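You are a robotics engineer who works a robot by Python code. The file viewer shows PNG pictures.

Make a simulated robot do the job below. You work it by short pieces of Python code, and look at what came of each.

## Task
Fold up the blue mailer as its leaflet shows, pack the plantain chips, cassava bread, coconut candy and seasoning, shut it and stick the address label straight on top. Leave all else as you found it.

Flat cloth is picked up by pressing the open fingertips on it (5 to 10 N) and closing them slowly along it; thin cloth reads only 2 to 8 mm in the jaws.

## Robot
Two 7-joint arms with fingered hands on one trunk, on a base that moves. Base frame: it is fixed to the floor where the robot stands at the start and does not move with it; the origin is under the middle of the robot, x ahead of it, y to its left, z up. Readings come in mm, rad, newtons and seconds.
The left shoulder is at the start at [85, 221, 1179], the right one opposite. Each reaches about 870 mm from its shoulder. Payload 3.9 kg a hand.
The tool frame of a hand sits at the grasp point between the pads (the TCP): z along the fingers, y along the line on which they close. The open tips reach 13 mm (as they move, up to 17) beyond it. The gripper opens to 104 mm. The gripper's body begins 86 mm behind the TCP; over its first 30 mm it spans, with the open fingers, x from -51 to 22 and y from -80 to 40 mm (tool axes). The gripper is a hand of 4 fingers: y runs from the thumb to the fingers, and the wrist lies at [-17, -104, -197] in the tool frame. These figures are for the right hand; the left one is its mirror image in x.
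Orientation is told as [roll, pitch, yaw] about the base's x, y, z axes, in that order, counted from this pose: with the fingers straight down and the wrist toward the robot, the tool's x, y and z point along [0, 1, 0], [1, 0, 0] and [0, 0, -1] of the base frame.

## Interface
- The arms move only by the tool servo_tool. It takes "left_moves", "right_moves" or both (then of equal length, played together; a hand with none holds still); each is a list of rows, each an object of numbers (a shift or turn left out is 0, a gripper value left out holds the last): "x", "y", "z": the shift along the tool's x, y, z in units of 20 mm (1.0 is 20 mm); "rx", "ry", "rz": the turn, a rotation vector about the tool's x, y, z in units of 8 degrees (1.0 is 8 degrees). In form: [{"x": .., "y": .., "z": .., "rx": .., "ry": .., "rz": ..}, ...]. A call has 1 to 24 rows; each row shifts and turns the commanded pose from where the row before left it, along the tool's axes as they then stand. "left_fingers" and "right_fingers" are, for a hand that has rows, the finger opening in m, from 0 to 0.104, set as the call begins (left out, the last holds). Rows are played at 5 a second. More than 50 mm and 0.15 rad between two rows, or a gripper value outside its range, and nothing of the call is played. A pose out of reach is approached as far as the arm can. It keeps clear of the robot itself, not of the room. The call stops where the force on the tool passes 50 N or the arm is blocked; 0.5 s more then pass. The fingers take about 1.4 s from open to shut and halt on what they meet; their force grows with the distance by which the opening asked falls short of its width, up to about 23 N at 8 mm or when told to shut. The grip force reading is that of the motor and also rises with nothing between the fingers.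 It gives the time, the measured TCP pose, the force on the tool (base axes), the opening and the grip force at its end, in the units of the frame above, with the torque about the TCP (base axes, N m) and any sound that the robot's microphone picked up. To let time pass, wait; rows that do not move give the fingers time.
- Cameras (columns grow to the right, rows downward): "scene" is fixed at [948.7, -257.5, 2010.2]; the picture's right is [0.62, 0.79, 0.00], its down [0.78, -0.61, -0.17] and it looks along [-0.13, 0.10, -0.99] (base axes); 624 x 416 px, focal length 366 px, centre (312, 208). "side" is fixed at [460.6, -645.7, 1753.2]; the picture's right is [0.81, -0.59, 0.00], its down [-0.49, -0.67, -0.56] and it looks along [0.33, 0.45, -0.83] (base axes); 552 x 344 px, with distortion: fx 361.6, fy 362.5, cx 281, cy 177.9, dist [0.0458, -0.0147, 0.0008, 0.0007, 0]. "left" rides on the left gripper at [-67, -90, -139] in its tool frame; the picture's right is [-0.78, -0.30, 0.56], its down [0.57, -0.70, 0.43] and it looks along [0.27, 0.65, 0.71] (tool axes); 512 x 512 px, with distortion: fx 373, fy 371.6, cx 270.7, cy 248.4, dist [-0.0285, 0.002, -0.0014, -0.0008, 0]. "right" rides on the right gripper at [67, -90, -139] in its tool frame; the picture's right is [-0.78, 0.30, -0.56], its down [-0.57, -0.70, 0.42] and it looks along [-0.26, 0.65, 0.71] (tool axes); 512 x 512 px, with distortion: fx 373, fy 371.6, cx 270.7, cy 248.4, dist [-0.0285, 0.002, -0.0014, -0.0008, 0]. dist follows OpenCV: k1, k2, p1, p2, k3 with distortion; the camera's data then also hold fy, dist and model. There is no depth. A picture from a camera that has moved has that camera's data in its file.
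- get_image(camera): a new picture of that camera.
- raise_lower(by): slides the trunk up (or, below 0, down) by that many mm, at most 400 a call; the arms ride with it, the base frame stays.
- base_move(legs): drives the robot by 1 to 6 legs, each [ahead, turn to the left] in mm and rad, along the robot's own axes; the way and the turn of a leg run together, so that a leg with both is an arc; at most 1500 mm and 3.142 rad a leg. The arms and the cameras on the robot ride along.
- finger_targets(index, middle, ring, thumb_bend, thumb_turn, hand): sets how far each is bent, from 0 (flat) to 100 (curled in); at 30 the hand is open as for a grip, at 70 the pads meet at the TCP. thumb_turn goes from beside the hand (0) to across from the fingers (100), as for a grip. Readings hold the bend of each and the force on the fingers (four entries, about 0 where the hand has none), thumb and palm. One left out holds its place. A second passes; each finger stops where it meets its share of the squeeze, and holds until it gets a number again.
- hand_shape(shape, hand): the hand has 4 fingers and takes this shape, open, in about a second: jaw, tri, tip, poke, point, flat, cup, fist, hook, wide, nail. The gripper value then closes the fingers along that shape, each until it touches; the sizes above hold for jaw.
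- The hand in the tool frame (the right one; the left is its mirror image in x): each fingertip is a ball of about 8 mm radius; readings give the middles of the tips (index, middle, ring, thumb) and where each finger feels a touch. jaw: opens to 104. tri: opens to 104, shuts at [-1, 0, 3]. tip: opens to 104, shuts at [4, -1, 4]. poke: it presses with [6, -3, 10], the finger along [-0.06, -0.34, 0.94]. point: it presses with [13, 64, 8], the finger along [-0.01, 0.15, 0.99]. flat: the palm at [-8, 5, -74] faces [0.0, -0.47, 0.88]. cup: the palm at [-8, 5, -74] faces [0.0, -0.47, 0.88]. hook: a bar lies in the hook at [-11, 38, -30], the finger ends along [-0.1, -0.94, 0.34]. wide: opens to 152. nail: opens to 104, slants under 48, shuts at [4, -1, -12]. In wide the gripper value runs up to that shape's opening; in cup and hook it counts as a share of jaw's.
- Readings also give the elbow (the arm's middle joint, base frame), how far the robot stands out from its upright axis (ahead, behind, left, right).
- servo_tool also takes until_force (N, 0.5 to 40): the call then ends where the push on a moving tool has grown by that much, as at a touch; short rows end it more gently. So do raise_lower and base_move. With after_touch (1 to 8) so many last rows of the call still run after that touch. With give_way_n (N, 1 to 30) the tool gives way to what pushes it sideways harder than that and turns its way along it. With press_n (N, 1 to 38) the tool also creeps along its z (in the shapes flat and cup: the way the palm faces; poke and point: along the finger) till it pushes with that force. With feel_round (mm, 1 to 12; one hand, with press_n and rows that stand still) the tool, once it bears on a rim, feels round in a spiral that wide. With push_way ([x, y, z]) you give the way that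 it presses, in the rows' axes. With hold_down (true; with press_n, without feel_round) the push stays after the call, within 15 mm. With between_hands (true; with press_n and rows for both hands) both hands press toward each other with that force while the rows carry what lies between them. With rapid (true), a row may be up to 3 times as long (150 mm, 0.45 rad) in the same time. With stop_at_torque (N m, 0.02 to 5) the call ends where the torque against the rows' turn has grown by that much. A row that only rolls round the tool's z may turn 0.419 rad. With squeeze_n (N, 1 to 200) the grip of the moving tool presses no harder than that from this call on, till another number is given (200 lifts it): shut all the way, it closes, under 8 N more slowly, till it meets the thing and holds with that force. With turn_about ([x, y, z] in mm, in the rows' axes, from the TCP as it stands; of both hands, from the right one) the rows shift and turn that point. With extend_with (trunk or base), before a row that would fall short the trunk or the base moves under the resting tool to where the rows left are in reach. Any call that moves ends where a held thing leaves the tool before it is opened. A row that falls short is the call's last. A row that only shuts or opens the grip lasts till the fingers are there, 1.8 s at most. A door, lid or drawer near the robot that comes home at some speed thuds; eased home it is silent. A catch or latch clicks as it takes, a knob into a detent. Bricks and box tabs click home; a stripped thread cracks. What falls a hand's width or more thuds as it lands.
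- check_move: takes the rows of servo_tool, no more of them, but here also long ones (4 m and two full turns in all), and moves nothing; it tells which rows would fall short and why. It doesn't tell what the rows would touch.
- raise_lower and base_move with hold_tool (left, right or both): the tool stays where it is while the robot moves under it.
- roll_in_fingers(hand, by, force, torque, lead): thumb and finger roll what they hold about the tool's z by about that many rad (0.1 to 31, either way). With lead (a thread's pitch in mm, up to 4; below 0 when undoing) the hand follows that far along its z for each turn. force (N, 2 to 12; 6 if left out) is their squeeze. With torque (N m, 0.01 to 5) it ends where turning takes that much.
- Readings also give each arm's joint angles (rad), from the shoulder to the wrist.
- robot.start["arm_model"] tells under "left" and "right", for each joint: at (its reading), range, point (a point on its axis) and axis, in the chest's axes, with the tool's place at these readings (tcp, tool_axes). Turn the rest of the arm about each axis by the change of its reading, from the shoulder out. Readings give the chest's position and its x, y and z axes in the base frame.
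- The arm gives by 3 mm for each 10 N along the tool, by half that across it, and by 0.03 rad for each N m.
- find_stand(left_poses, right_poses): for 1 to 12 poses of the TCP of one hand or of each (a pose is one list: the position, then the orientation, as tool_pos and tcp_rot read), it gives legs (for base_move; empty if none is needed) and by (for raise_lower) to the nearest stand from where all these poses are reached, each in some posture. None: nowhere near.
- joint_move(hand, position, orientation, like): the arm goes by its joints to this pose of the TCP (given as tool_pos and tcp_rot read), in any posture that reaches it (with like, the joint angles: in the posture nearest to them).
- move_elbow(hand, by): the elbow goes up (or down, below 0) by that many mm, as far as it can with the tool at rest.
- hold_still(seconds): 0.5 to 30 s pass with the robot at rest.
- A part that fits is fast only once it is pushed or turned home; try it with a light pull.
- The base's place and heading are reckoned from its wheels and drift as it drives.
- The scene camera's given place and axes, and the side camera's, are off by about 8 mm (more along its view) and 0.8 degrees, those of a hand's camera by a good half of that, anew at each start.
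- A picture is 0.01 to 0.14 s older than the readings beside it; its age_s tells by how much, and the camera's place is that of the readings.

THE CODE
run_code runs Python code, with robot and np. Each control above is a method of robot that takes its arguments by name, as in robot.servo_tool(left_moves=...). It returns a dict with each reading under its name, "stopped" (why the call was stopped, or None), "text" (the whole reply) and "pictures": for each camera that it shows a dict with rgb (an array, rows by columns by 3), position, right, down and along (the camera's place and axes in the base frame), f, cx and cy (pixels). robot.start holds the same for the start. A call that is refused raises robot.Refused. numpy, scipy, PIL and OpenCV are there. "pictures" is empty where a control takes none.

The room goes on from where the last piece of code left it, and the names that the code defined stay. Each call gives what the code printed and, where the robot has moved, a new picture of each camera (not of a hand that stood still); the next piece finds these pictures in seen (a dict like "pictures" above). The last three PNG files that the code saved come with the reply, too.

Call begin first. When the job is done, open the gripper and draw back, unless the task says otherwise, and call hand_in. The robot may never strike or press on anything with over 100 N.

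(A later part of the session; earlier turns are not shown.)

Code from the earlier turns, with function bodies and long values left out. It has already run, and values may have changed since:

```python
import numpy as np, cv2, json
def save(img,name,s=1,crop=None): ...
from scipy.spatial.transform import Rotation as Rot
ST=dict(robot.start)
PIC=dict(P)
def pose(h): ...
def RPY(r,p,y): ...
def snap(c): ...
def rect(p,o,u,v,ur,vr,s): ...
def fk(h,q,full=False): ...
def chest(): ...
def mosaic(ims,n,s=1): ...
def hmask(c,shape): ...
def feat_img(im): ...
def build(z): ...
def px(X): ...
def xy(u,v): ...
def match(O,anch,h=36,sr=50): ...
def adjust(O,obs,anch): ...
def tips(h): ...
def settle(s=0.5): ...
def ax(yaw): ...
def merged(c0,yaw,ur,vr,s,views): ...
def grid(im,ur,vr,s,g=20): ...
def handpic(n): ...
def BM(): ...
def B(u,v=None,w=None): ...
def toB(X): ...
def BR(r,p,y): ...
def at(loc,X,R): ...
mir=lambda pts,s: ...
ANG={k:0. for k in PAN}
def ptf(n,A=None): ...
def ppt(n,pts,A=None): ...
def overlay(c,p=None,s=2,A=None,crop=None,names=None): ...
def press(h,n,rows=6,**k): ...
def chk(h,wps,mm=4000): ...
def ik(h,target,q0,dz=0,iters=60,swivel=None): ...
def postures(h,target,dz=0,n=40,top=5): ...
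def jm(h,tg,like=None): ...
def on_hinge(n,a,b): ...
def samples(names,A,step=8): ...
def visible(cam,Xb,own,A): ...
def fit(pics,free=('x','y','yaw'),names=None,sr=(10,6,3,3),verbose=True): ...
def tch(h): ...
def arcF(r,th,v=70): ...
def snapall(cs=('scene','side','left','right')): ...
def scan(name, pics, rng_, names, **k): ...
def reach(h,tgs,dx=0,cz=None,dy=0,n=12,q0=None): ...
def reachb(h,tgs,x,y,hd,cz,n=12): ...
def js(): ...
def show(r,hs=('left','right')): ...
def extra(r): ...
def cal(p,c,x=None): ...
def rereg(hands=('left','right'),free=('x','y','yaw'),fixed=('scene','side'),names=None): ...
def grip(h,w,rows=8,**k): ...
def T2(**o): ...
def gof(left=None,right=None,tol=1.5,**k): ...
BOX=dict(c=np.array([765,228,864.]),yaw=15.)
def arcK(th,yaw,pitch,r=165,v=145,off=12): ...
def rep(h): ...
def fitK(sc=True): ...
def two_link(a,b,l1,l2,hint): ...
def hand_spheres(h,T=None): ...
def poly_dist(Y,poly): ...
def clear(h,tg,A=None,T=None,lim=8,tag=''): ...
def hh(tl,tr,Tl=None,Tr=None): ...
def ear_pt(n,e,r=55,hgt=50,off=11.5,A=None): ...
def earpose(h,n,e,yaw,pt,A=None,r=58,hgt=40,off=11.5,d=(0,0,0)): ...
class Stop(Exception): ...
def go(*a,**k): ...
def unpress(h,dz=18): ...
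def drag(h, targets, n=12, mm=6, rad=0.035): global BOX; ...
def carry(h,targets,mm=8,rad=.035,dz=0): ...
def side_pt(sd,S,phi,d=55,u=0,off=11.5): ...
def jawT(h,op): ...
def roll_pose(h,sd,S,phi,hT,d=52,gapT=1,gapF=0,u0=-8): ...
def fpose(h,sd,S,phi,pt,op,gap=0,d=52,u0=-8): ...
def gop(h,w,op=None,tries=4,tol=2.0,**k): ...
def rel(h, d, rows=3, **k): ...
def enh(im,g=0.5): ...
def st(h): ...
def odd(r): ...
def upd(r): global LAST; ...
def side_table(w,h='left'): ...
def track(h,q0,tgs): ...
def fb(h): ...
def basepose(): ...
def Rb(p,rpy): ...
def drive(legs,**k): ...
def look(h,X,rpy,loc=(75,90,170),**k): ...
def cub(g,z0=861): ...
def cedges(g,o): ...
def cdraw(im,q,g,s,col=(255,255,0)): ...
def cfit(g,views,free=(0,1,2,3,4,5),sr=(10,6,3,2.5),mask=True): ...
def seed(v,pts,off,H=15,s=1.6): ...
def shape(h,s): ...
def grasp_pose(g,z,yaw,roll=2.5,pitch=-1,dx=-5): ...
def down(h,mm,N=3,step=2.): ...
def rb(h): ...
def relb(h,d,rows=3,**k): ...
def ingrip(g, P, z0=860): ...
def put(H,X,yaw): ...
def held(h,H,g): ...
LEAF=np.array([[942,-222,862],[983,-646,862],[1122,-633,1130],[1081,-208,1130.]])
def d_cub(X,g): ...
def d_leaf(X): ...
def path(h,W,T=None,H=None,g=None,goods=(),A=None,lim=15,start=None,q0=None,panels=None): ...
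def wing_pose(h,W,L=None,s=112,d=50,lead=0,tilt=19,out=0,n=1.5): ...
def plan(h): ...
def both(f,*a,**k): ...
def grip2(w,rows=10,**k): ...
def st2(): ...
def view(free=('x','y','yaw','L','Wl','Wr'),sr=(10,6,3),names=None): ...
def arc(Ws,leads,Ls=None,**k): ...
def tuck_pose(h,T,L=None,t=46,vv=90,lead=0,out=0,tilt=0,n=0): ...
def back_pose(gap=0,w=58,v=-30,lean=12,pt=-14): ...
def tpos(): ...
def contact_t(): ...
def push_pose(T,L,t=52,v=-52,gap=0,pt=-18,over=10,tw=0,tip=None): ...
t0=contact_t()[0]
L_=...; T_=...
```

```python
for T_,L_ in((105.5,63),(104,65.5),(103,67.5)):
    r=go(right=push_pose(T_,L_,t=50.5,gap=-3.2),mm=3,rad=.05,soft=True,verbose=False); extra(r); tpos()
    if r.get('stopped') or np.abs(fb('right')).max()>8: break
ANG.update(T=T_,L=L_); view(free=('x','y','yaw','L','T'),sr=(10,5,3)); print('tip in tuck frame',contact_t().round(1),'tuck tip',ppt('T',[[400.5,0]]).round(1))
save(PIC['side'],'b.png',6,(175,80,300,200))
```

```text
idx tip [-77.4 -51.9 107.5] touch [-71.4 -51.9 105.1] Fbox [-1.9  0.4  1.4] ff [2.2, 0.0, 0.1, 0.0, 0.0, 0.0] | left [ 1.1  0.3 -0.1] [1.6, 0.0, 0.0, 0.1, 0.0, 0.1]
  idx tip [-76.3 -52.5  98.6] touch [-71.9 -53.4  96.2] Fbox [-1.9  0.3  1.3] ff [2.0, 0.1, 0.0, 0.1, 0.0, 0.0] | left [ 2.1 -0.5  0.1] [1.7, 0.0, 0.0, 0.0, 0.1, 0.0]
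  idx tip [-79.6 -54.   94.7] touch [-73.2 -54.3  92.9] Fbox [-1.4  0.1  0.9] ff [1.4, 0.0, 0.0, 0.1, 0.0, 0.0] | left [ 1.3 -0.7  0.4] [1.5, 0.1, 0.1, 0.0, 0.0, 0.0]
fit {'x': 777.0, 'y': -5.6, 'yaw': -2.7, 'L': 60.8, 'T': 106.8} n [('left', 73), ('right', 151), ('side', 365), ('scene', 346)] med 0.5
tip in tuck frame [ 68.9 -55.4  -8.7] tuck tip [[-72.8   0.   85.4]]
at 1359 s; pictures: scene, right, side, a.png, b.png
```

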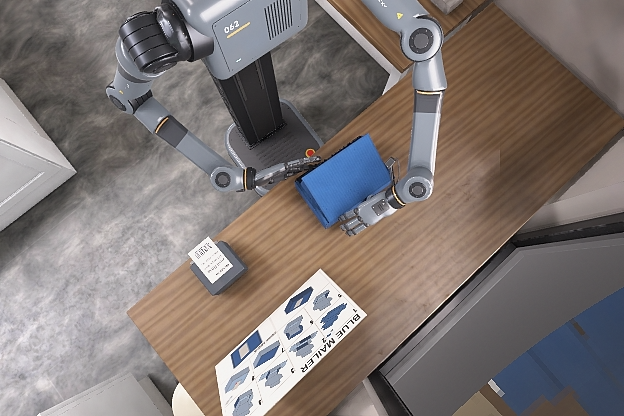

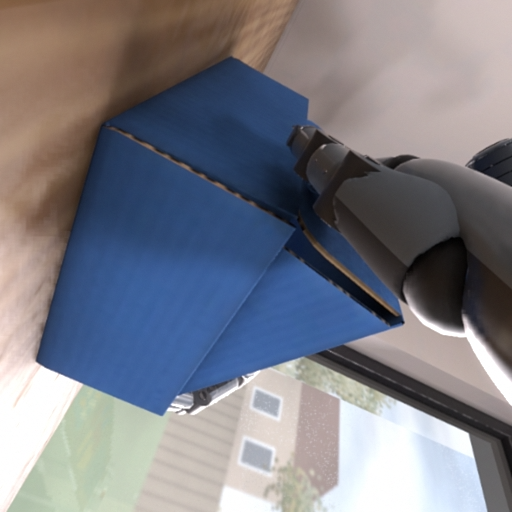

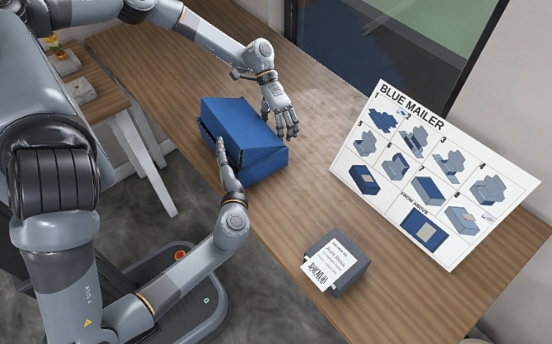

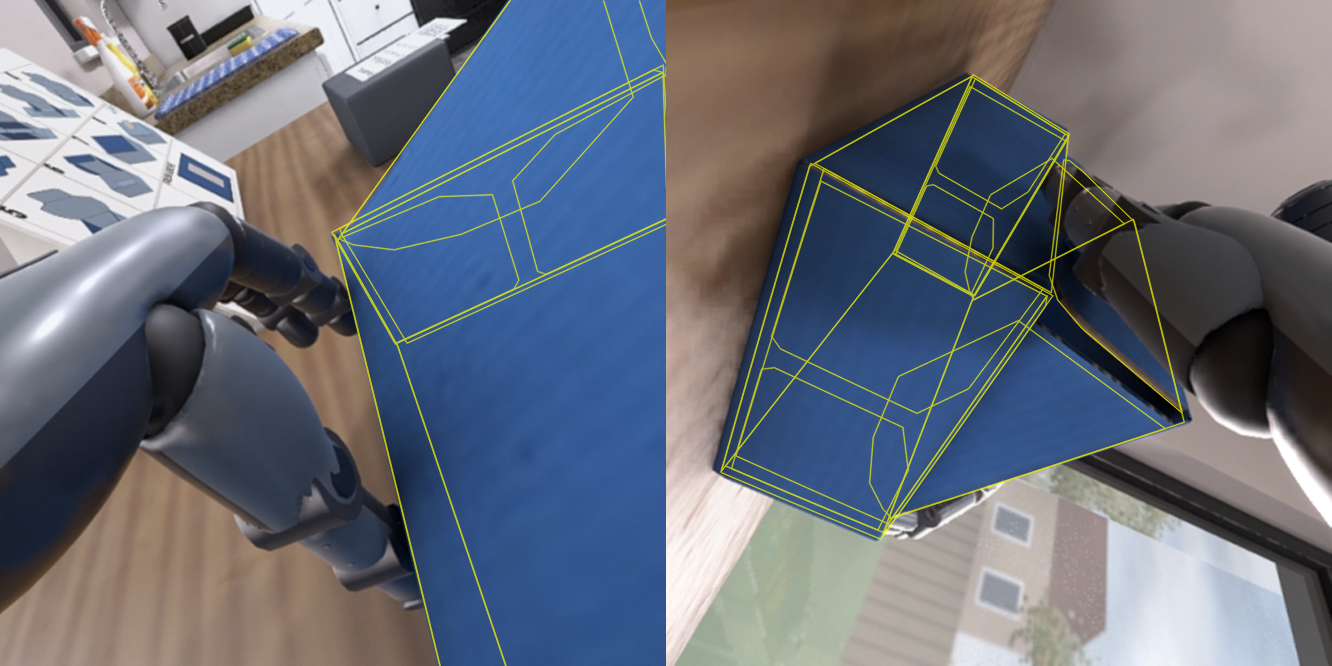

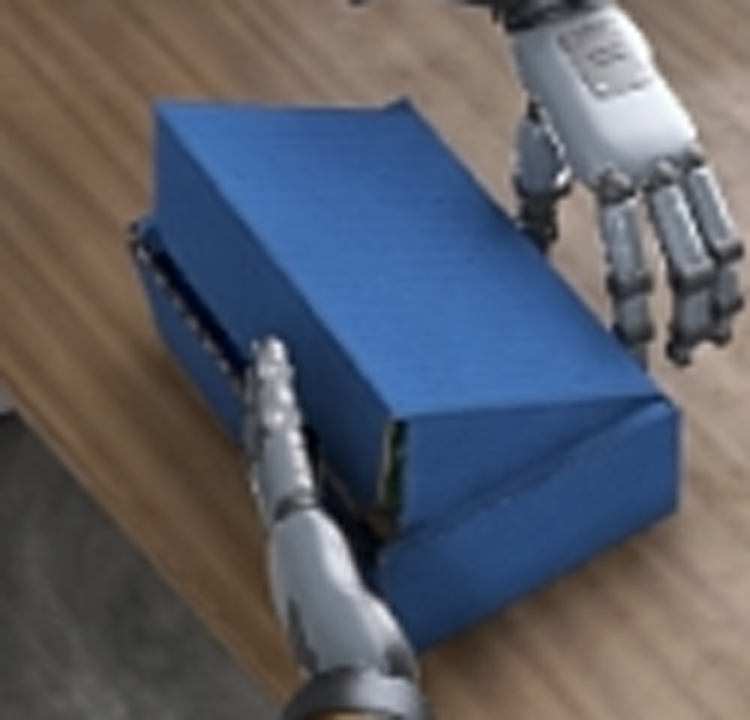

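```python
TLn=np.array(ST['left_fingertips'],float); print(TLn)
def lid_pose(L,s=118,v=35,gap=0,lean=None):
    A={**ANG,'L':L}; lean=(90-L)*.7 if lean is None else lean
    R=Rot.from_euler('y',lean,degrees=True).as_matrix()@RPY(0,0,-90)
    Rl,t=ptf('L',A); n=-Rl[:,2]; X=ppt('L',[[165+s,v]],A)[0]
    d=(TLn@R.T)@n
    return B(X+n*(1.5+8.5+gap-d.min())),BM()@R
p,R=pose('left')
P=[(p+BM()@[12,0,0],R),(p+BM()@[14,20,80],R),lid_pose(61,s=70,gap=40),lid_pose(61,gap=25),lid_pose(61,gap=7)]
path('left',P,lim=20); print(hh(lid_pose(61),pose('right')),hh(lid_pose(74),pose('right'))); chk('left',P+[lid_pose(74),lid_pose(90)])
```

```text
[[-10.9  46.5   4.6]
 [ 11.4  55.3   3.5]
 [ 34.4  55.8   0.8]
 [ -0.3 -55.7   1.9]]
  -> [885. -43. 922.] m0.61 elb [ 675.  254. 1248.] K:idxT=7 L:idx2=10
  -> [ 888.  -23. 1002.] m0.61 elb [ 678.  294. 1308.] K:idxT=7 L:idxT=9
  -> [ 827.   27. 1030.] m0.47 elb [ 672.  312. 1370.] 
  -> [ 778.   29. 1040.] m0.45 elb [ 655.  341. 1393.] 
  -> [ 769.   30. 1024.] m0.45 elb [ 655.  343. 1386.] L:idxT=4
(51, 'idxT', 'ringT') (36, 'idxT', 'midT')
every row is in reach
left fingertips at the last pose, as now bent (base frame): [[730.0, -15.0, 956.0], [751.0, -25.0, 957.0], [774.0, -26.0, 960.0], [746.0, 87.0, 959.0]]
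at 1359 s; pictures: scene, side
```

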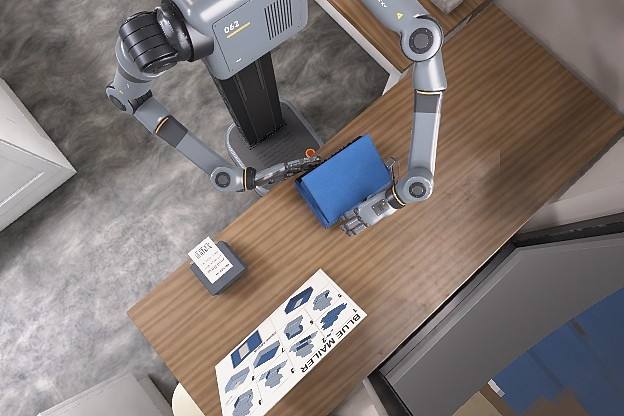

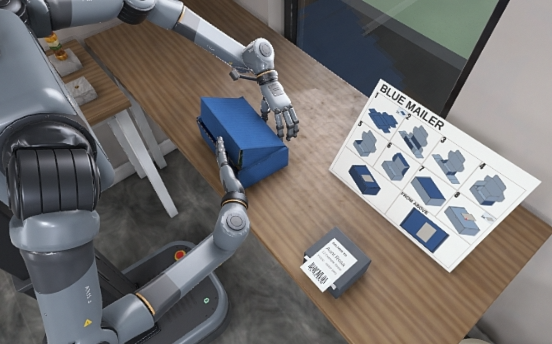

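```python
go(left=P[0],mm=5,verbose=False,soft=True); settle(1); TLn=np.array(ST['left_fingertips'],float); print(TLn); tpos()
P[2:]=[lid_pose(61,s=70,gap=40),lid_pose(61,gap=25),lid_pose(61,gap=7)]
gof(left=P[1:],mm=15); tpos(); rep('left')
for L_ in (63,66,69,72):
    r=go(left=lid_pose(L_),mm=3,rad=.05,soft=True,verbose=False,until_force=7); extra(r); tpos()
    if r.get('stopped'): print(r['stopped']); break
rep('left'); ANG.update(L=L_-1,T=102); view(free=('x','y','yaw','L','T'),sr=(12,6,3)); print('tuck tip',ppt('T',[[400.5,0]]).round(1))
save(PIC['side'],'b.png',6,(175,80,300,200))
```

```text
[[-12.1  54.9   4.5]
 [ 11.4  55.3   3.5]
 [ 34.4  55.8   0.8]
 [ -0.3 -55.7   1.9]]
  idx tip [-80.  -55.4  94.8] touch [-73.9 -55.3  92.2] Fbox [-1.2 -0.2  0.7] ff [1.5, 0.0, 0.0, 0.0, 0.0, 0.0] | left [-0.1  0.1  0.2] [0.0, 0.0, 0.0, 0.0, 0.1, 0.0]
L box [ -9.   34.4 159.6] rpy [-20.2   0.1 -90.1] F [0.1, 0.1, 0.4] w 93.7 ff [0.0, 0.1, 0.0, 0.0, 0.0, 0.0] elb [655, 343, 1384] q [1.6, 0.9, -2.1, 1.6, -0.3, 0.9, 1.8]
  idx tip [-80.1 -55.3  94.7] touch [-73.8 -55.5  92.4] Fbox [-1.3 -0.3  0.5] ff [1.5, 0.0, 0.1, 0.0, 0.0, 0.0] | left [0.1 0.  0.2] [0.0, 0.0, 0.0, 0.1, 0.0, 0.0]
   l tips [[-22.0, -20.0, 159.0], [1.0, -21.0, 152.0], [-10.0, 90.0, 158.0]] F [0.15, 0.16, -0.09] ff [0.0, 0.1, 0.0, 0.0, 0.0, 0.1] touch [] elb [655.0, 343.0, 1384.0]
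  idx tip [-79.8 -55.7  94.2] touch [-73.8 -56.2  91.6] Fbox [-1.4  0.2 -0.4] ff [1.5, 0.0, 0.0, 0.0, 0.1, 0.1] | left [0.6 0.4 1.9] [2.4, 0.0, 0.0, 0.0, 0.1, 0.0]
  idx tip [-80.7 -54.6  94.9] touch [-74.5 -55.1  94.6] Fbox [-1.8 -0.  -1.1] ff [1.8, 0.1, 0.0, 0.0, 0.0, 0.0] | left [ 1.4 -0.9  2.9] [2.7, 0.0, 0.0, 0.0, 0.0, 0.0]
  idx tip [-81.  -54.7  95. ] touch [-73.9 -54.9  93.7] Fbox [-2.1  0.5 -0.9] ff [1.7, 0.0, 0.0, 0.0, 0.0, 0.1] | left [ 0.5 -1.1  2.9] [2.7, 0.0, 0.0, 0.1, 0.0, 0.0]
  idx tip [-80.7 -55.2  94.3] touch [-75.5 -53.8  93.6] Fbox [-2.5 -0.3 -0.7] ff [2.2, 0.0, 0.0, 0.1, 0.0, 0.1] | left [ 1.5 -0.8  3.2] [3.3, 0.2, 0.0, 0.0, 0.1, 0.0]
   l tips [[-38.0, -11.0, 127.0], [-15.0, -19.0, 126.0], [-25.0, 92.0, 130.0]] F [1.67, -0.71, 3.47] ff [3.4, 0.0, 0.0, 0.0, 0.0, 0.0] touch [[-43.0, -16.0, 123.0], None, None, None] elb [651.0, 360.0, 1380.0]
fit {'x': 775.8, 'y': -5.2, 'yaw': -2.5, 'L': 72.3, 'T': 97.6} n [('left', 170), ('right', 141), ('side', 320), ('scene', 296)] med 0.49
tuck tip [[-82.4   0.   55.4]]
at 1378 s; pictures: scene, left, side, a.png, b.png
```

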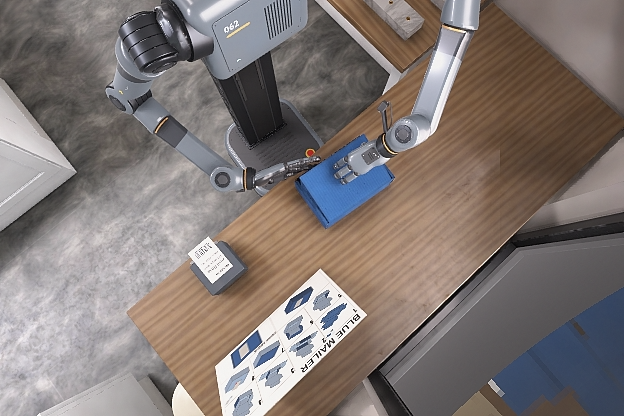

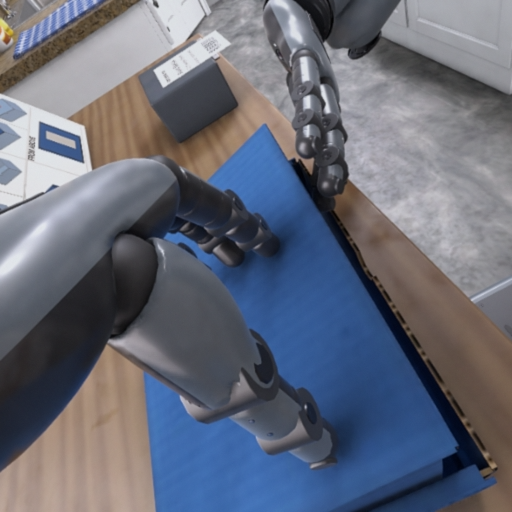

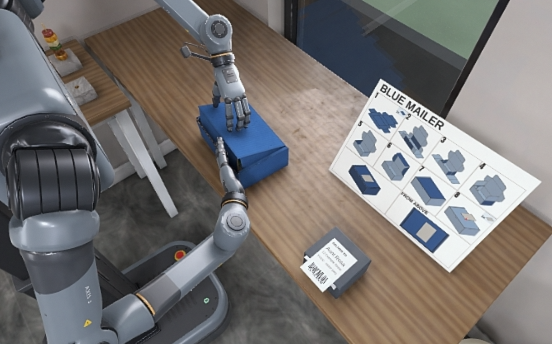

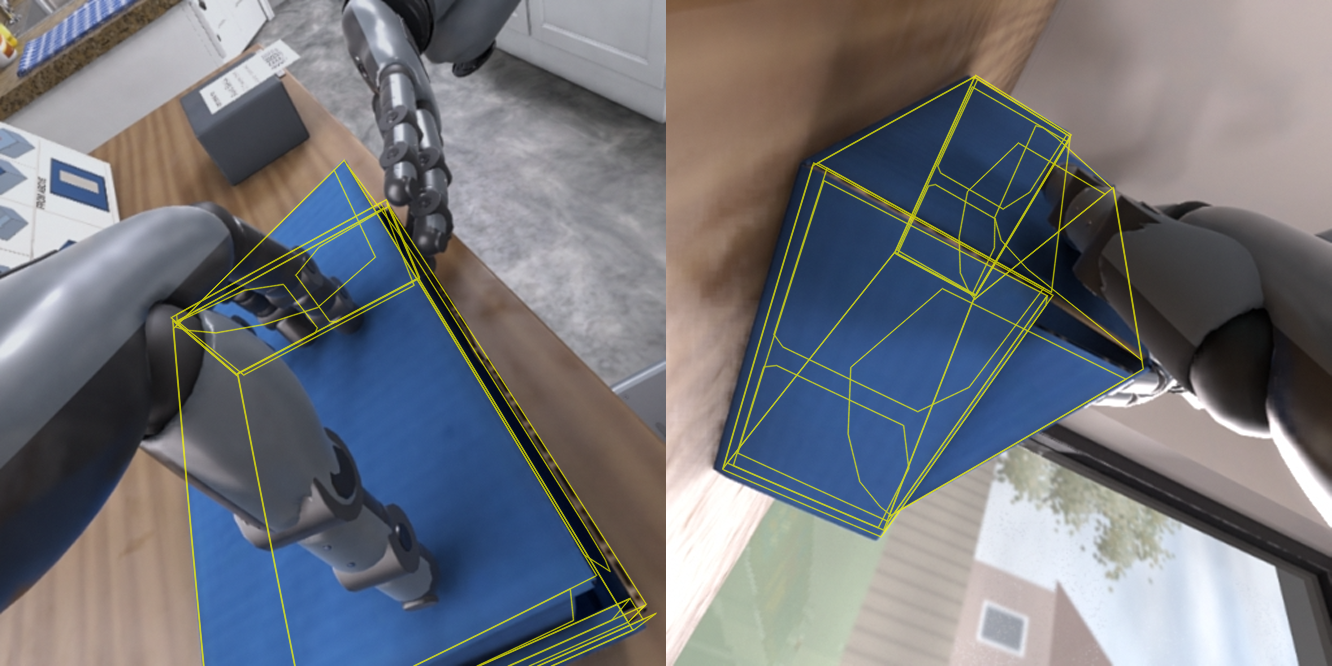

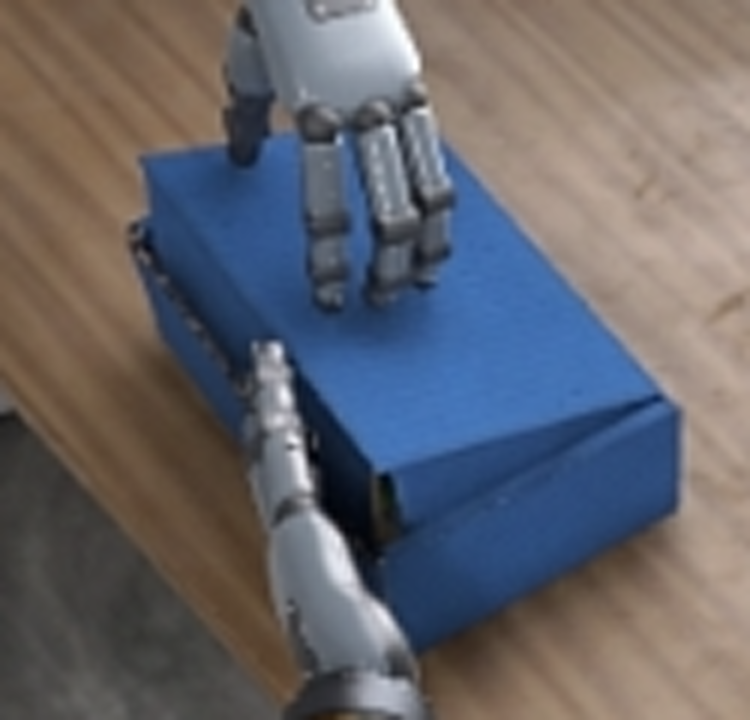

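```python
p,R=pose('right'); go(right=(p+BM()@[-25,-5,4],R),mm=5,verbose=False,soft=True); go(right=(p+BM()@[-45,-40,45],R),mm=12,verbose=False); st2()
for L_ in (76,80,84,87,89):
    r=go(left=lid_pose(L_),mm=3,rad=.05,soft=True,verbose=False,until_force=9); extra(r); rep('left')
    if r.get('stopped'): print(r['stopped']); break
ANG.update(L=L_-1,T=92); view(free=('x','y','yaw','L'),sr=(12,6,3))
save(PIC['side'],'b.png',6,(175,80,300,200))
```

```text
l tcp [-22.7  35.6 131.8] Fbox [-0.   0.2  0.5] tq [-0.  0. -0.] w 93.2 ff [0.0, 0.0, 0.1, 0.1, 0.0, 0.1] q [1.6, 1.0, -2.1, 1.7, -0.4, 0.7, 1.7]
   r tcp [ -81.4 -172.6  150. ] Fbox [0.3 0.1 0.3] tq [ 0.  0. -0.] w 36.3 ff [0.1, 0.1, 0.0, 0.0, 0.0, 0.0] q [-0.7, 0.6, -0.2, 2.1, -1.0, 0.7, -0.2]
   l tips [[-42.0, -20.0, 125.0], [-18.0, -21.0, 121.0], [-30.0, 90.0, 124.0]] F [1.61, 0.33, 1.68] ff [1.4, 0.8, 0.0, 0.0, 0.1, 0.1] touch [[-42.0, -20.0, 117.0], [-25.0, -24.0, 113.0], None, None] elb [641.0, 366.0, 1382.0]
   l tips [[-42.0, -11.0, 114.0], [-20.0, -20.0, 112.0], [-31.0, 92.0, 116.0]] F [0.3, -0.64, 1.81] ff [2.0, 0.0, 0.0, 0.1, 0.0, 0.0] touch [[-47.0, -16.0, 107.0], None, None, None] elb [642.0, 367.0, 1379.0]
   l tips [[-45.0, -15.0, 105.0], [-23.0, -23.0, 105.0], [-34.0, 89.0, 108.0]] F [0.25, 0.24, 0.8] ff [0.5, 0.0, 0.0, 0.1, 0.0, 0.1] touch [[-45.0, -16.0, 99.0], None, None, None] elb [637.0, 370.0, 1378.0]
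   l tips [[-48.0, -20.0, 98.0], [-25.0, -19.0, 98.0], [-36.0, 92.0, 101.0]] F [0.91, -0.68, 1.98] ff [0.0, 1.8, 0.0, 0.0, 0.0, 0.0] touch [None, [-29.0, -22.0, 90.0], None, None] elb [638.0, 375.0, 1374.0]
   l tips [[-48.0, -20.0, 96.0], [-25.0, -19.0, 95.0], [-36.0, 91.0, 98.0]] F [-0.34, -0.15, 2.27] ff [0.0, 2.0, 0.0, 0.0, 0.1, 0.1] touch [None, [-29.0, -22.0, 86.0], None, None] elb [638.0, 374.0, 1372.0]
fit {'x': 777.2, 'y': -2.7, 'yaw': -1.9, 'L': 87.7} n [('left', 185), ('right', 329), ('side', 357), ('scene', 313)] med 0.96
at 1393 s; pictures: scene, right, left, side, a.png, b.png
```

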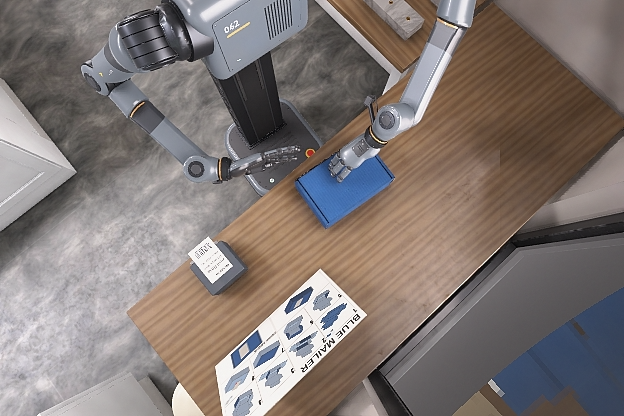

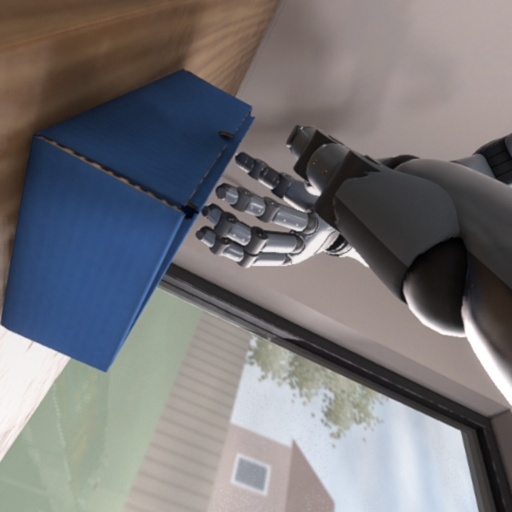

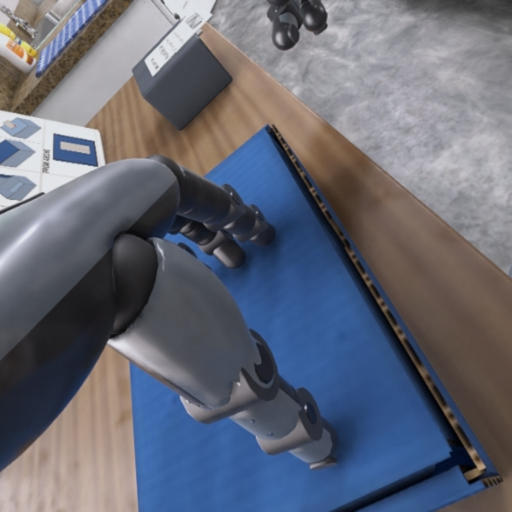

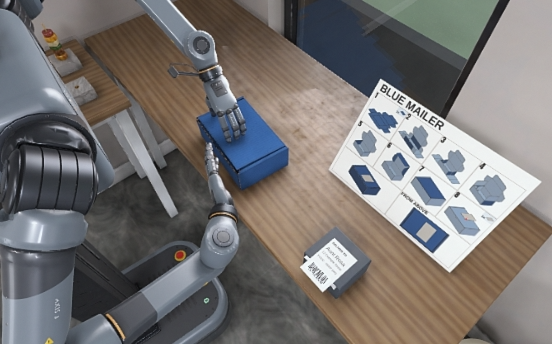

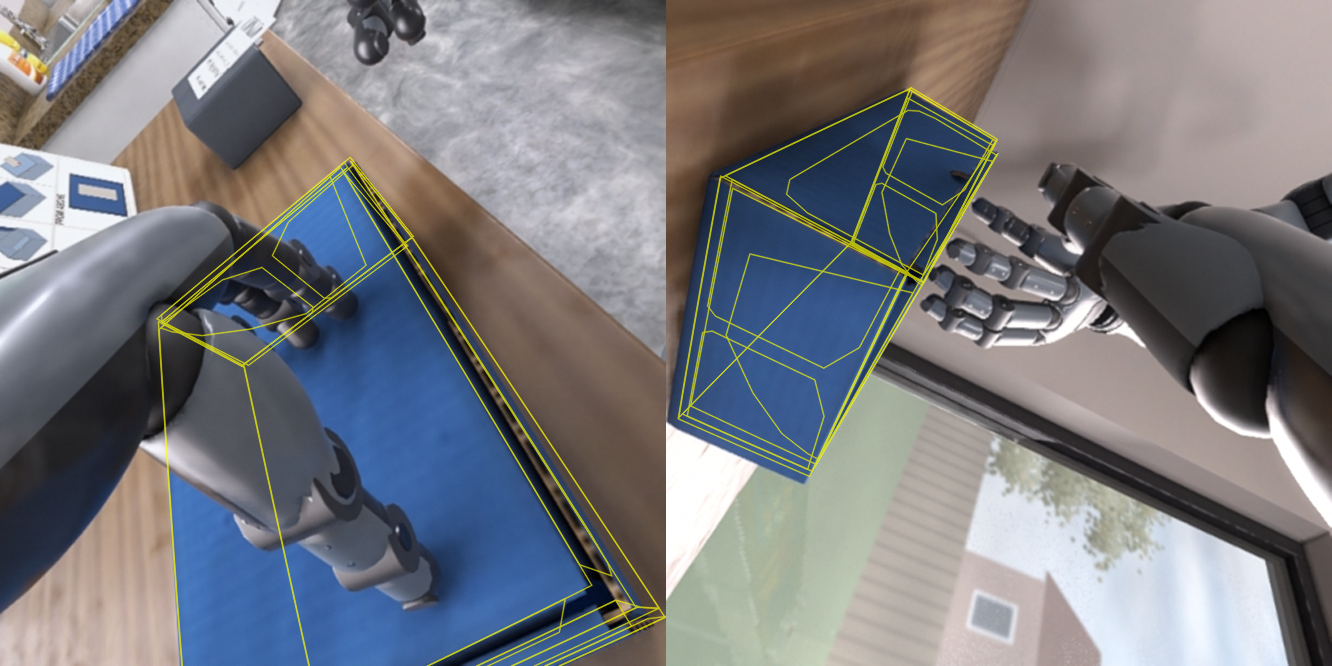

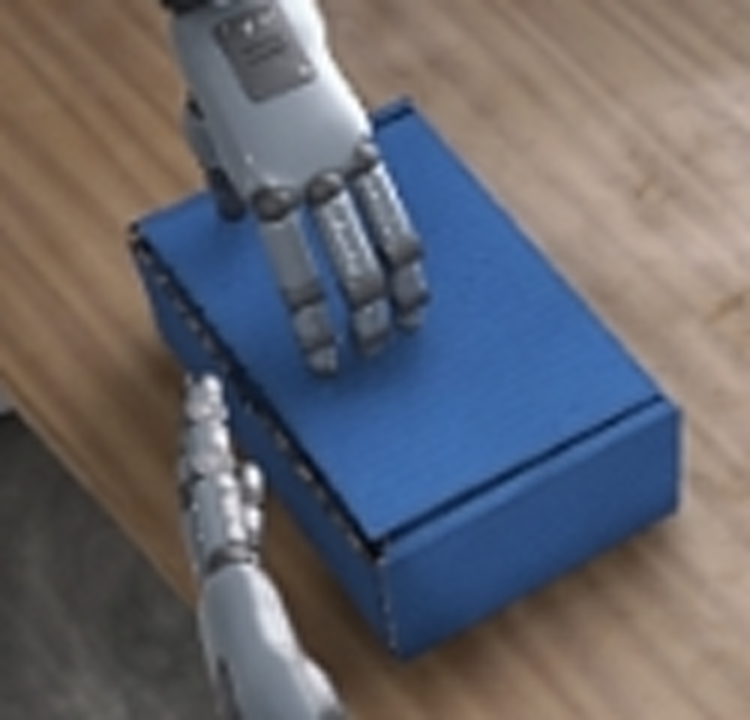

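```python
for i in range(2):
    r=down('left',3,N=4,step=1); rep('left')
    if r.get('stopped'): break
snap('right'); a=PIC['right']['rgb']
settle(2)
unpress('left',dz=25); settle(4); rep('left'); snapall()
save(mosaic([a[60:400,100:330],PIC['right']['rgb'][60:400,100:330]],2),'a.png',3)
```

```text
down: None
   l tips [[-49.0, -22.0, 93.0], [-26.0, -23.0, 93.0], [-35.0, 89.0, 94.0]] F [-0.11, 0.38, 1.93] ff [0.0, 1.9, 0.1, 0.0, 0.0, 0.1] touch [None, [-25.0, -25.0, 84.0], None, None] elb [639.0, 374.0, 1371.0]
down: None
   l tips [[-48.0, -22.0, 90.0], [-24.0, -23.0, 90.0], [-34.0, 89.0, 92.0]] F [0.22, 0.19, 2.03] ff [0.0, 2.1, 0.1, 0.1, 0.0, 0.0] touch [None, [-19.0, -26.0, 80.0], None, None] elb [642.0, 372.0, 1370.0]
   l tips [[-50.0, -22.0, 114.0], [-26.0, -24.0, 114.0], [-36.0, 88.0, 116.0]] F [-0.03, -0.15, -0.39] ff [0.0, 0.0, 0.1, 0.1, 0.0, 0.0] touch [] elb [637.0, 375.0, 1389.0]
at 1406 s; pictures: scene, left, side, a.png
```

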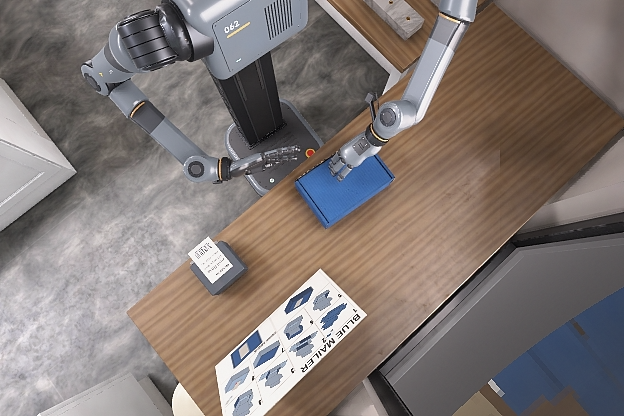

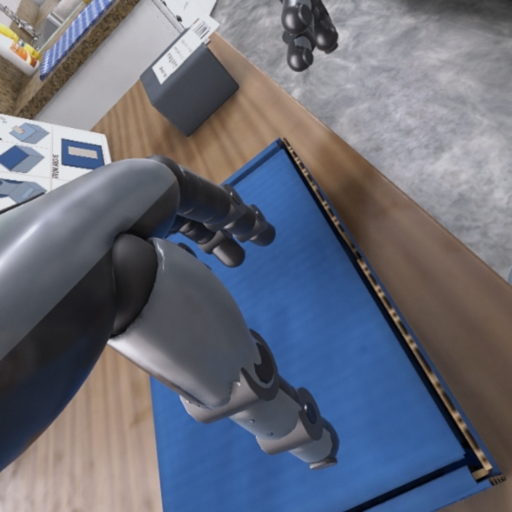

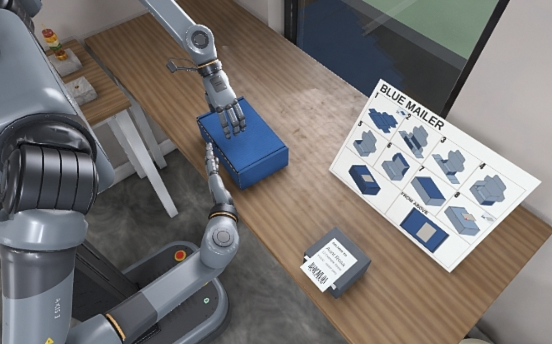

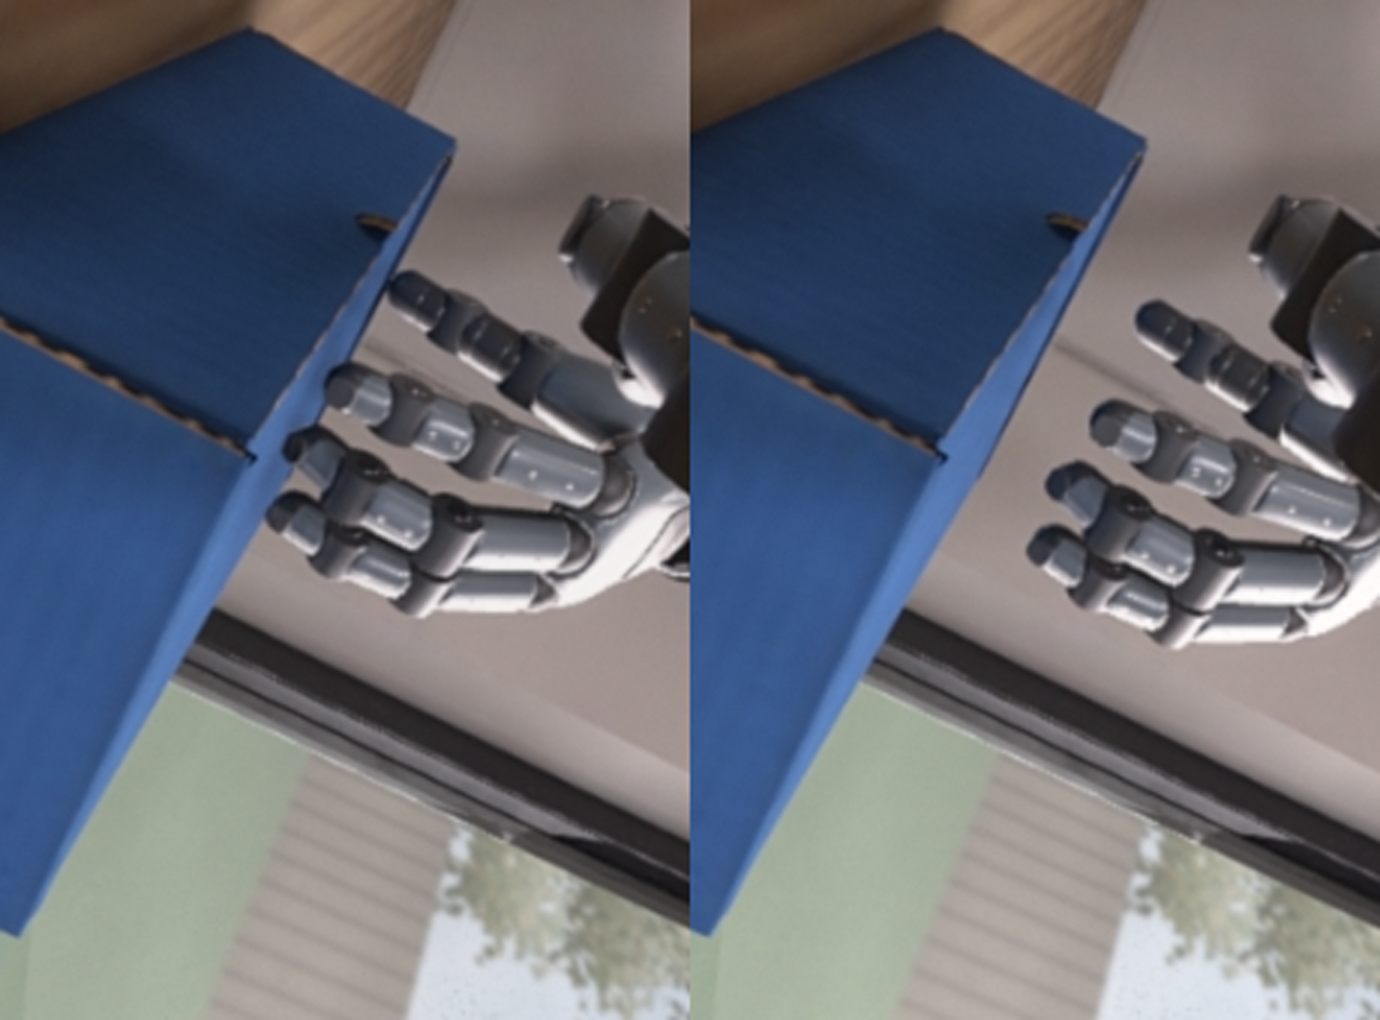

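```python
ANG.update(L=90,T=90,Wl=90,Wr=90)
go(left=(B(-40,190,200),BR(0,0,-85)),mm=20,verbose=False)
w=(np.array([680,-230,1040.]),RPY(-25,0,70)); path('right',[w],lim=30); go(right=w,mm=20,rad=.1,verbose=False); shape('right','jaw'); grip('right',40,rows=5)
snapall(); fit(['left','right','side','scene'],free=('x','y','yaw','L'),sr=(8,4,3))
w1=at((75,90,120),(1000,-470,950),RPY(0,-35,-10)); print(w1[0])
path('right',[(np.array([760,-330,1060.]),RPY(0,-15,30)),w1],lim=60)
save(PIC['left'],'a.png',2)
```

```text
-> [ 680. -230. 1040.] m-1.00 elb [ 367. -509. 1400.] 
R box [ -87.9 -230.6  176.6] rpy [-25.3   0.1  71.9] F [-1.0, 0.0, 0.4] w 40.4 ff [0.0, 0.1, 0.1, 0.1, 0.0, 0.1] elb [325, -520, 1299] q [-0.6, 1.5, 0.2, 2.4, -1.7, 0.6, 2.3]
fit {'x': 775.3, 'y': -5.5, 'yaw': -2.4, 'L': 92.3} n [('left', 260), ('right', 356), ('side', 281), ('scene', 346)] med 0.56
[ 846.6 -519.1  996.7]
  -> [ 760. -330. 1060.] m0.20 elb [ 308. -511. 1258.] 
  -> [ 847. -519.  997.] m0.07 elb [ 312. -466. 1155.] disp:thT=25
at 1417 s; pictures: scene, right, left, side, a.png
```

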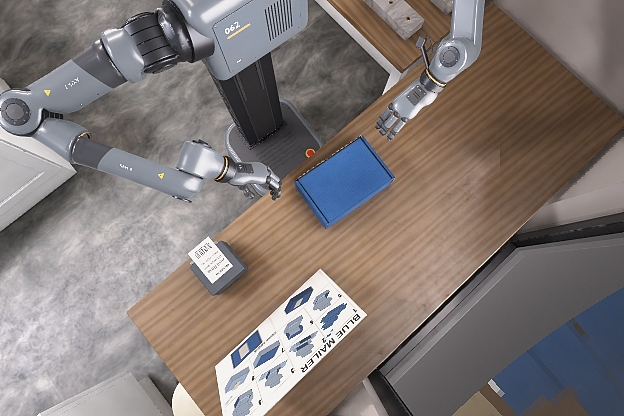

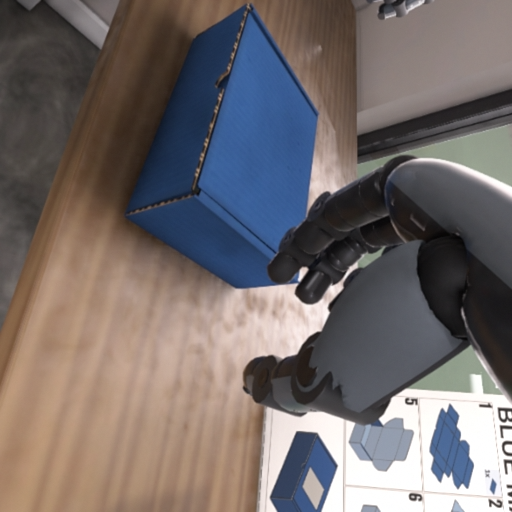

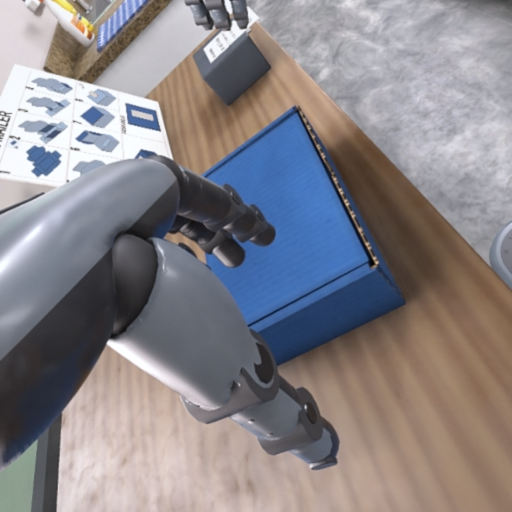

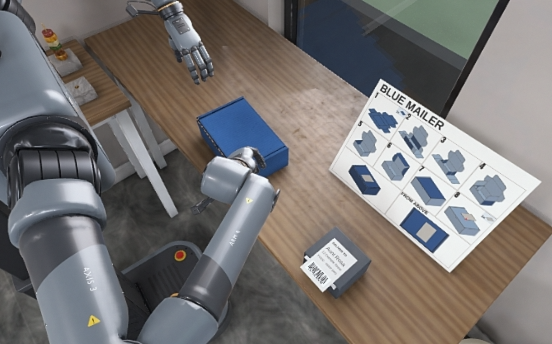

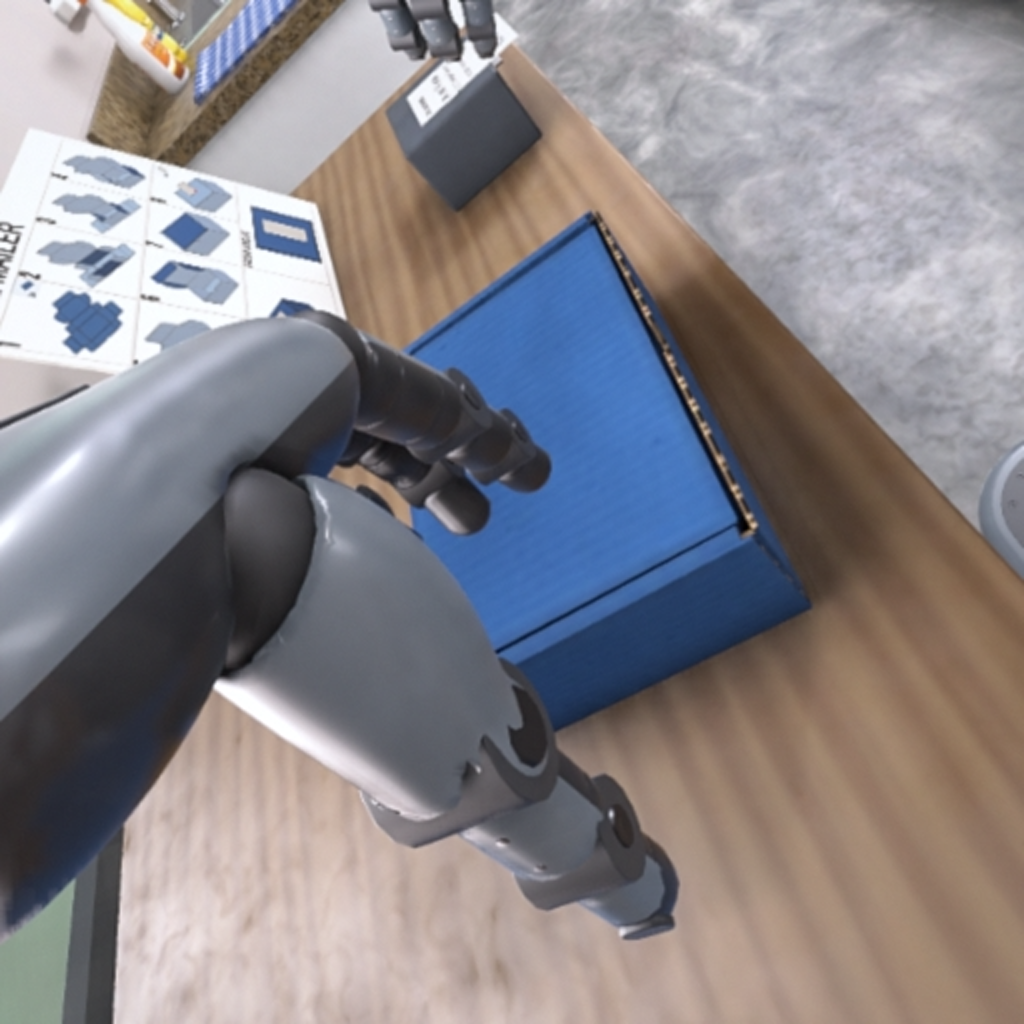

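```python
W=[(np.array([770,-330,1070.]),RPY(0,-15,30)),(np.array([835,-540,1040.]),RPY(0,-28,-5))]
path('right',W,lim=60); go(right=W,mm=22,rad=.1); settle(); snap('right'); LV=[PIC['right']]
a=LEAF[1]-LEAF[0]; a/=np.linalg.norm(a); b=LEAF[3]-LEAF[0]; b-=a*(a@b); b/=np.linalg.norm(b)
save(rect(cal(PIC['right'],'right'),LEAF[0],a,b,(0,430),(0,220),3),'a.png')
```

```text
-> [ 770. -330. 1070.] m0.19 elb [ 319. -514. 1262.] 
  -> [ 835. -540. 1040.] m0.32 elb [ 314. -501. 1220.] 
R box [  81.2 -529.9  173.7] rpy [  0.  -28.   -2.1] F [-0.4, 0.5, -0.4] w 40.4 ff [0.0, 0.1, 0.1, 0.1, 0.0, 0.0] elb [314, -498, 1220] q [-0.4, 1.2, 0.2, 1.6, -1.4, 0.2, 2.6]
  off right [-0.8  1.6 -2.3] 0.5
at 1423 s; pictures: scene, right, side, a.png
```

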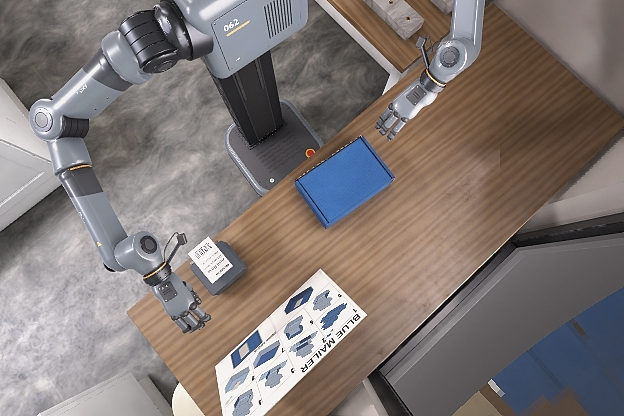

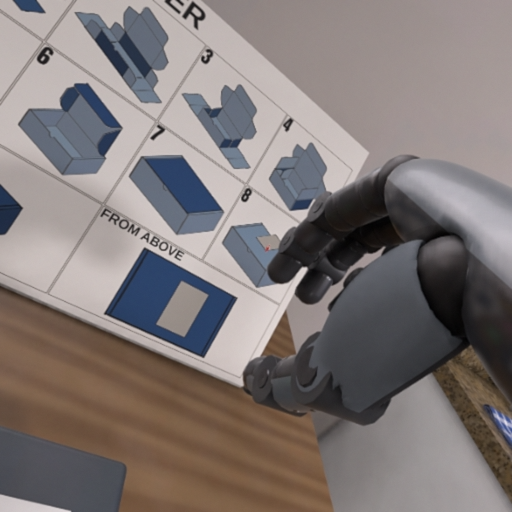

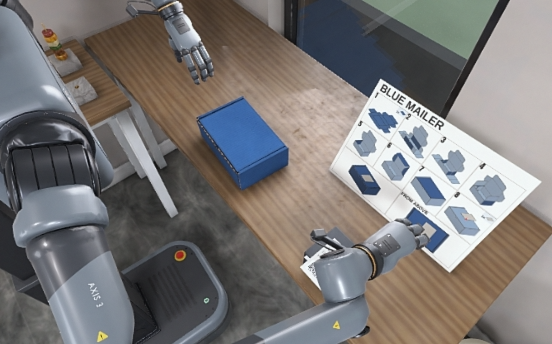

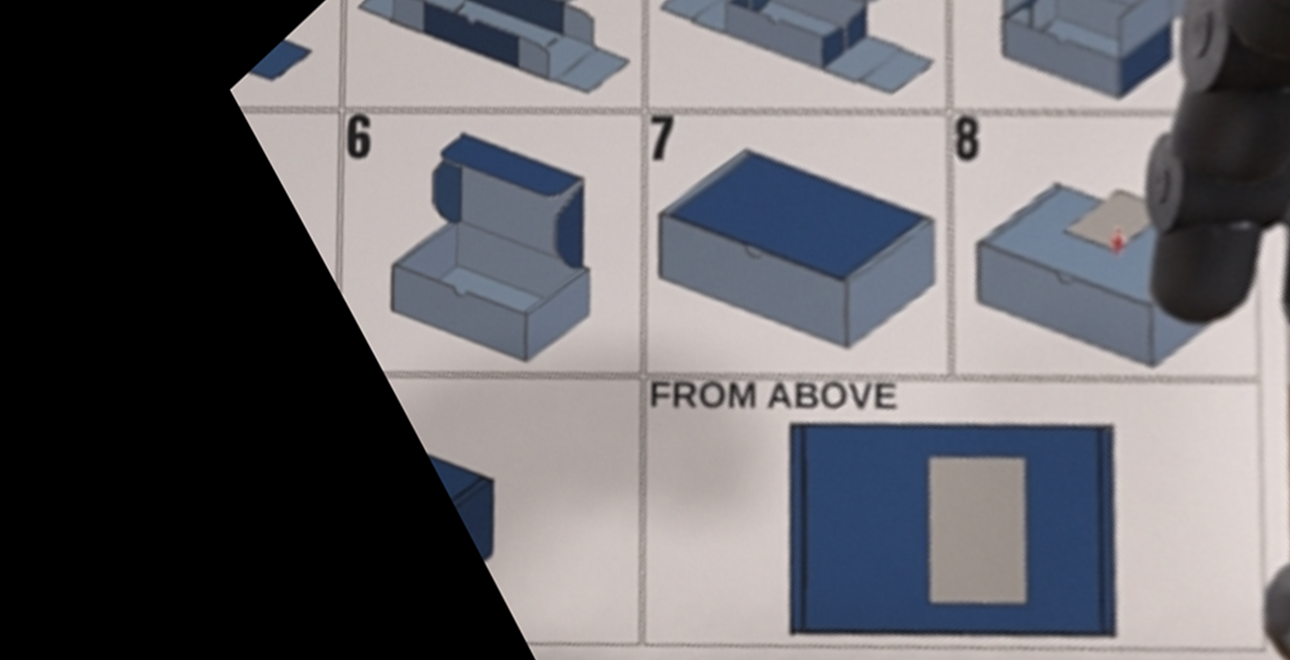

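```python
LC=np.array([725,-463,944.])
ims=[]
for rpy,loc in [((0,0,0),(75,70,75)),((0,-35,0),(70,70,60)),((0,-62,-10),(70,60,70))]:
    w=at(loc,LC,RPY(*rpy)); print(w[0].round())
    path('right',[w],lim=50,start=(w[0]+[0,0,10],w[1]))
```

```text
[ 655. -538. 1019.]
  -> [ 655. -538. 1019.] m0.06 elb [ 234. -493. 1330.] 
[ 633. -533.  953.]
  -> [ 633. -533.  953.] m0.44 elb [ 188. -319. 1113.] disp:idxT=23
[ 624. -516.  924.]
  -> [ 624. -516.  924.] m0.27 elb [ 268. -206. 1055.] disp:idxT=31
at 1423 s; pictures: none, as the robot has not moved
```

```python
go(left=(B(90,170,230),BR(0,0,-65)),right=(np.array([800,-540,1070.]),RPY(0,-15,0)),mm=20,verbose=False)
drive([(-140,0)])
r=upd(robot.raise_lower(by=-110,hold_tool='both')); extra(r); st2(); print(ST['chest position'],ST['left_elbow'],ST['right_elbow'])
go(left=(B(-50,170,200),BR(0,0,-70)),mm=20,verbose=False); settle()
ANG['L']=91.5; snapall(); rereg(hands=('left',)); print(BOX,ST['left_elbow'])
save(mosaic([overlay('left',s=1.3,names=['L','F','Pl','Pr','Sl']),cv2.resize(PIC['right']['rgb'],None,fx=1.3,fy=1.3)],2),'a.png')
```

```text
base [168.5  -5.   -1.5]
   l tcp [-44.8 167.9 234. ] Fbox [-0.2 -0.5  0.2] tq [ 0. -0.  0.] w 93.2 ff [0.1, 0.1, 0.0, 0.0, 0.0, 0.0] q [2.0, 1.4, -2.1, 1.6, -0.5, 0.8, 2.1]
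   r tcp [ -91.4 -539.1  208.7] Fbox [ 0.2 -0.   0.2] tq [0. 0. 0.] w 40.6 ff [0.0, 0.0, 0.0, 0.0, 0.1, 0.0] q [-0.7, 1.4, 0.6, 1.6, -1.4, 0.7, 2.8]
[169.3, -5.7, 1219.7] [415.4, 426.9, 1359.1] [171.3, -515.1, 1209.5]
fit {'x': 776.0, 'y': -5.2, 'yaw': -2.9} n [('left', 328)] med 0.57
fit {'x': 776.2, 'y': -5.6, 'yaw': -2.6} n [('scene', 339), ('side', 395)] med 0.49
{'c': array([776. ,  -5.2, 864. ]), 'yaw': -2.875904736149071} [423.4, 427.1, 1348.8]
at 1432 s; pictures: scene, right, left, side, a.png
```

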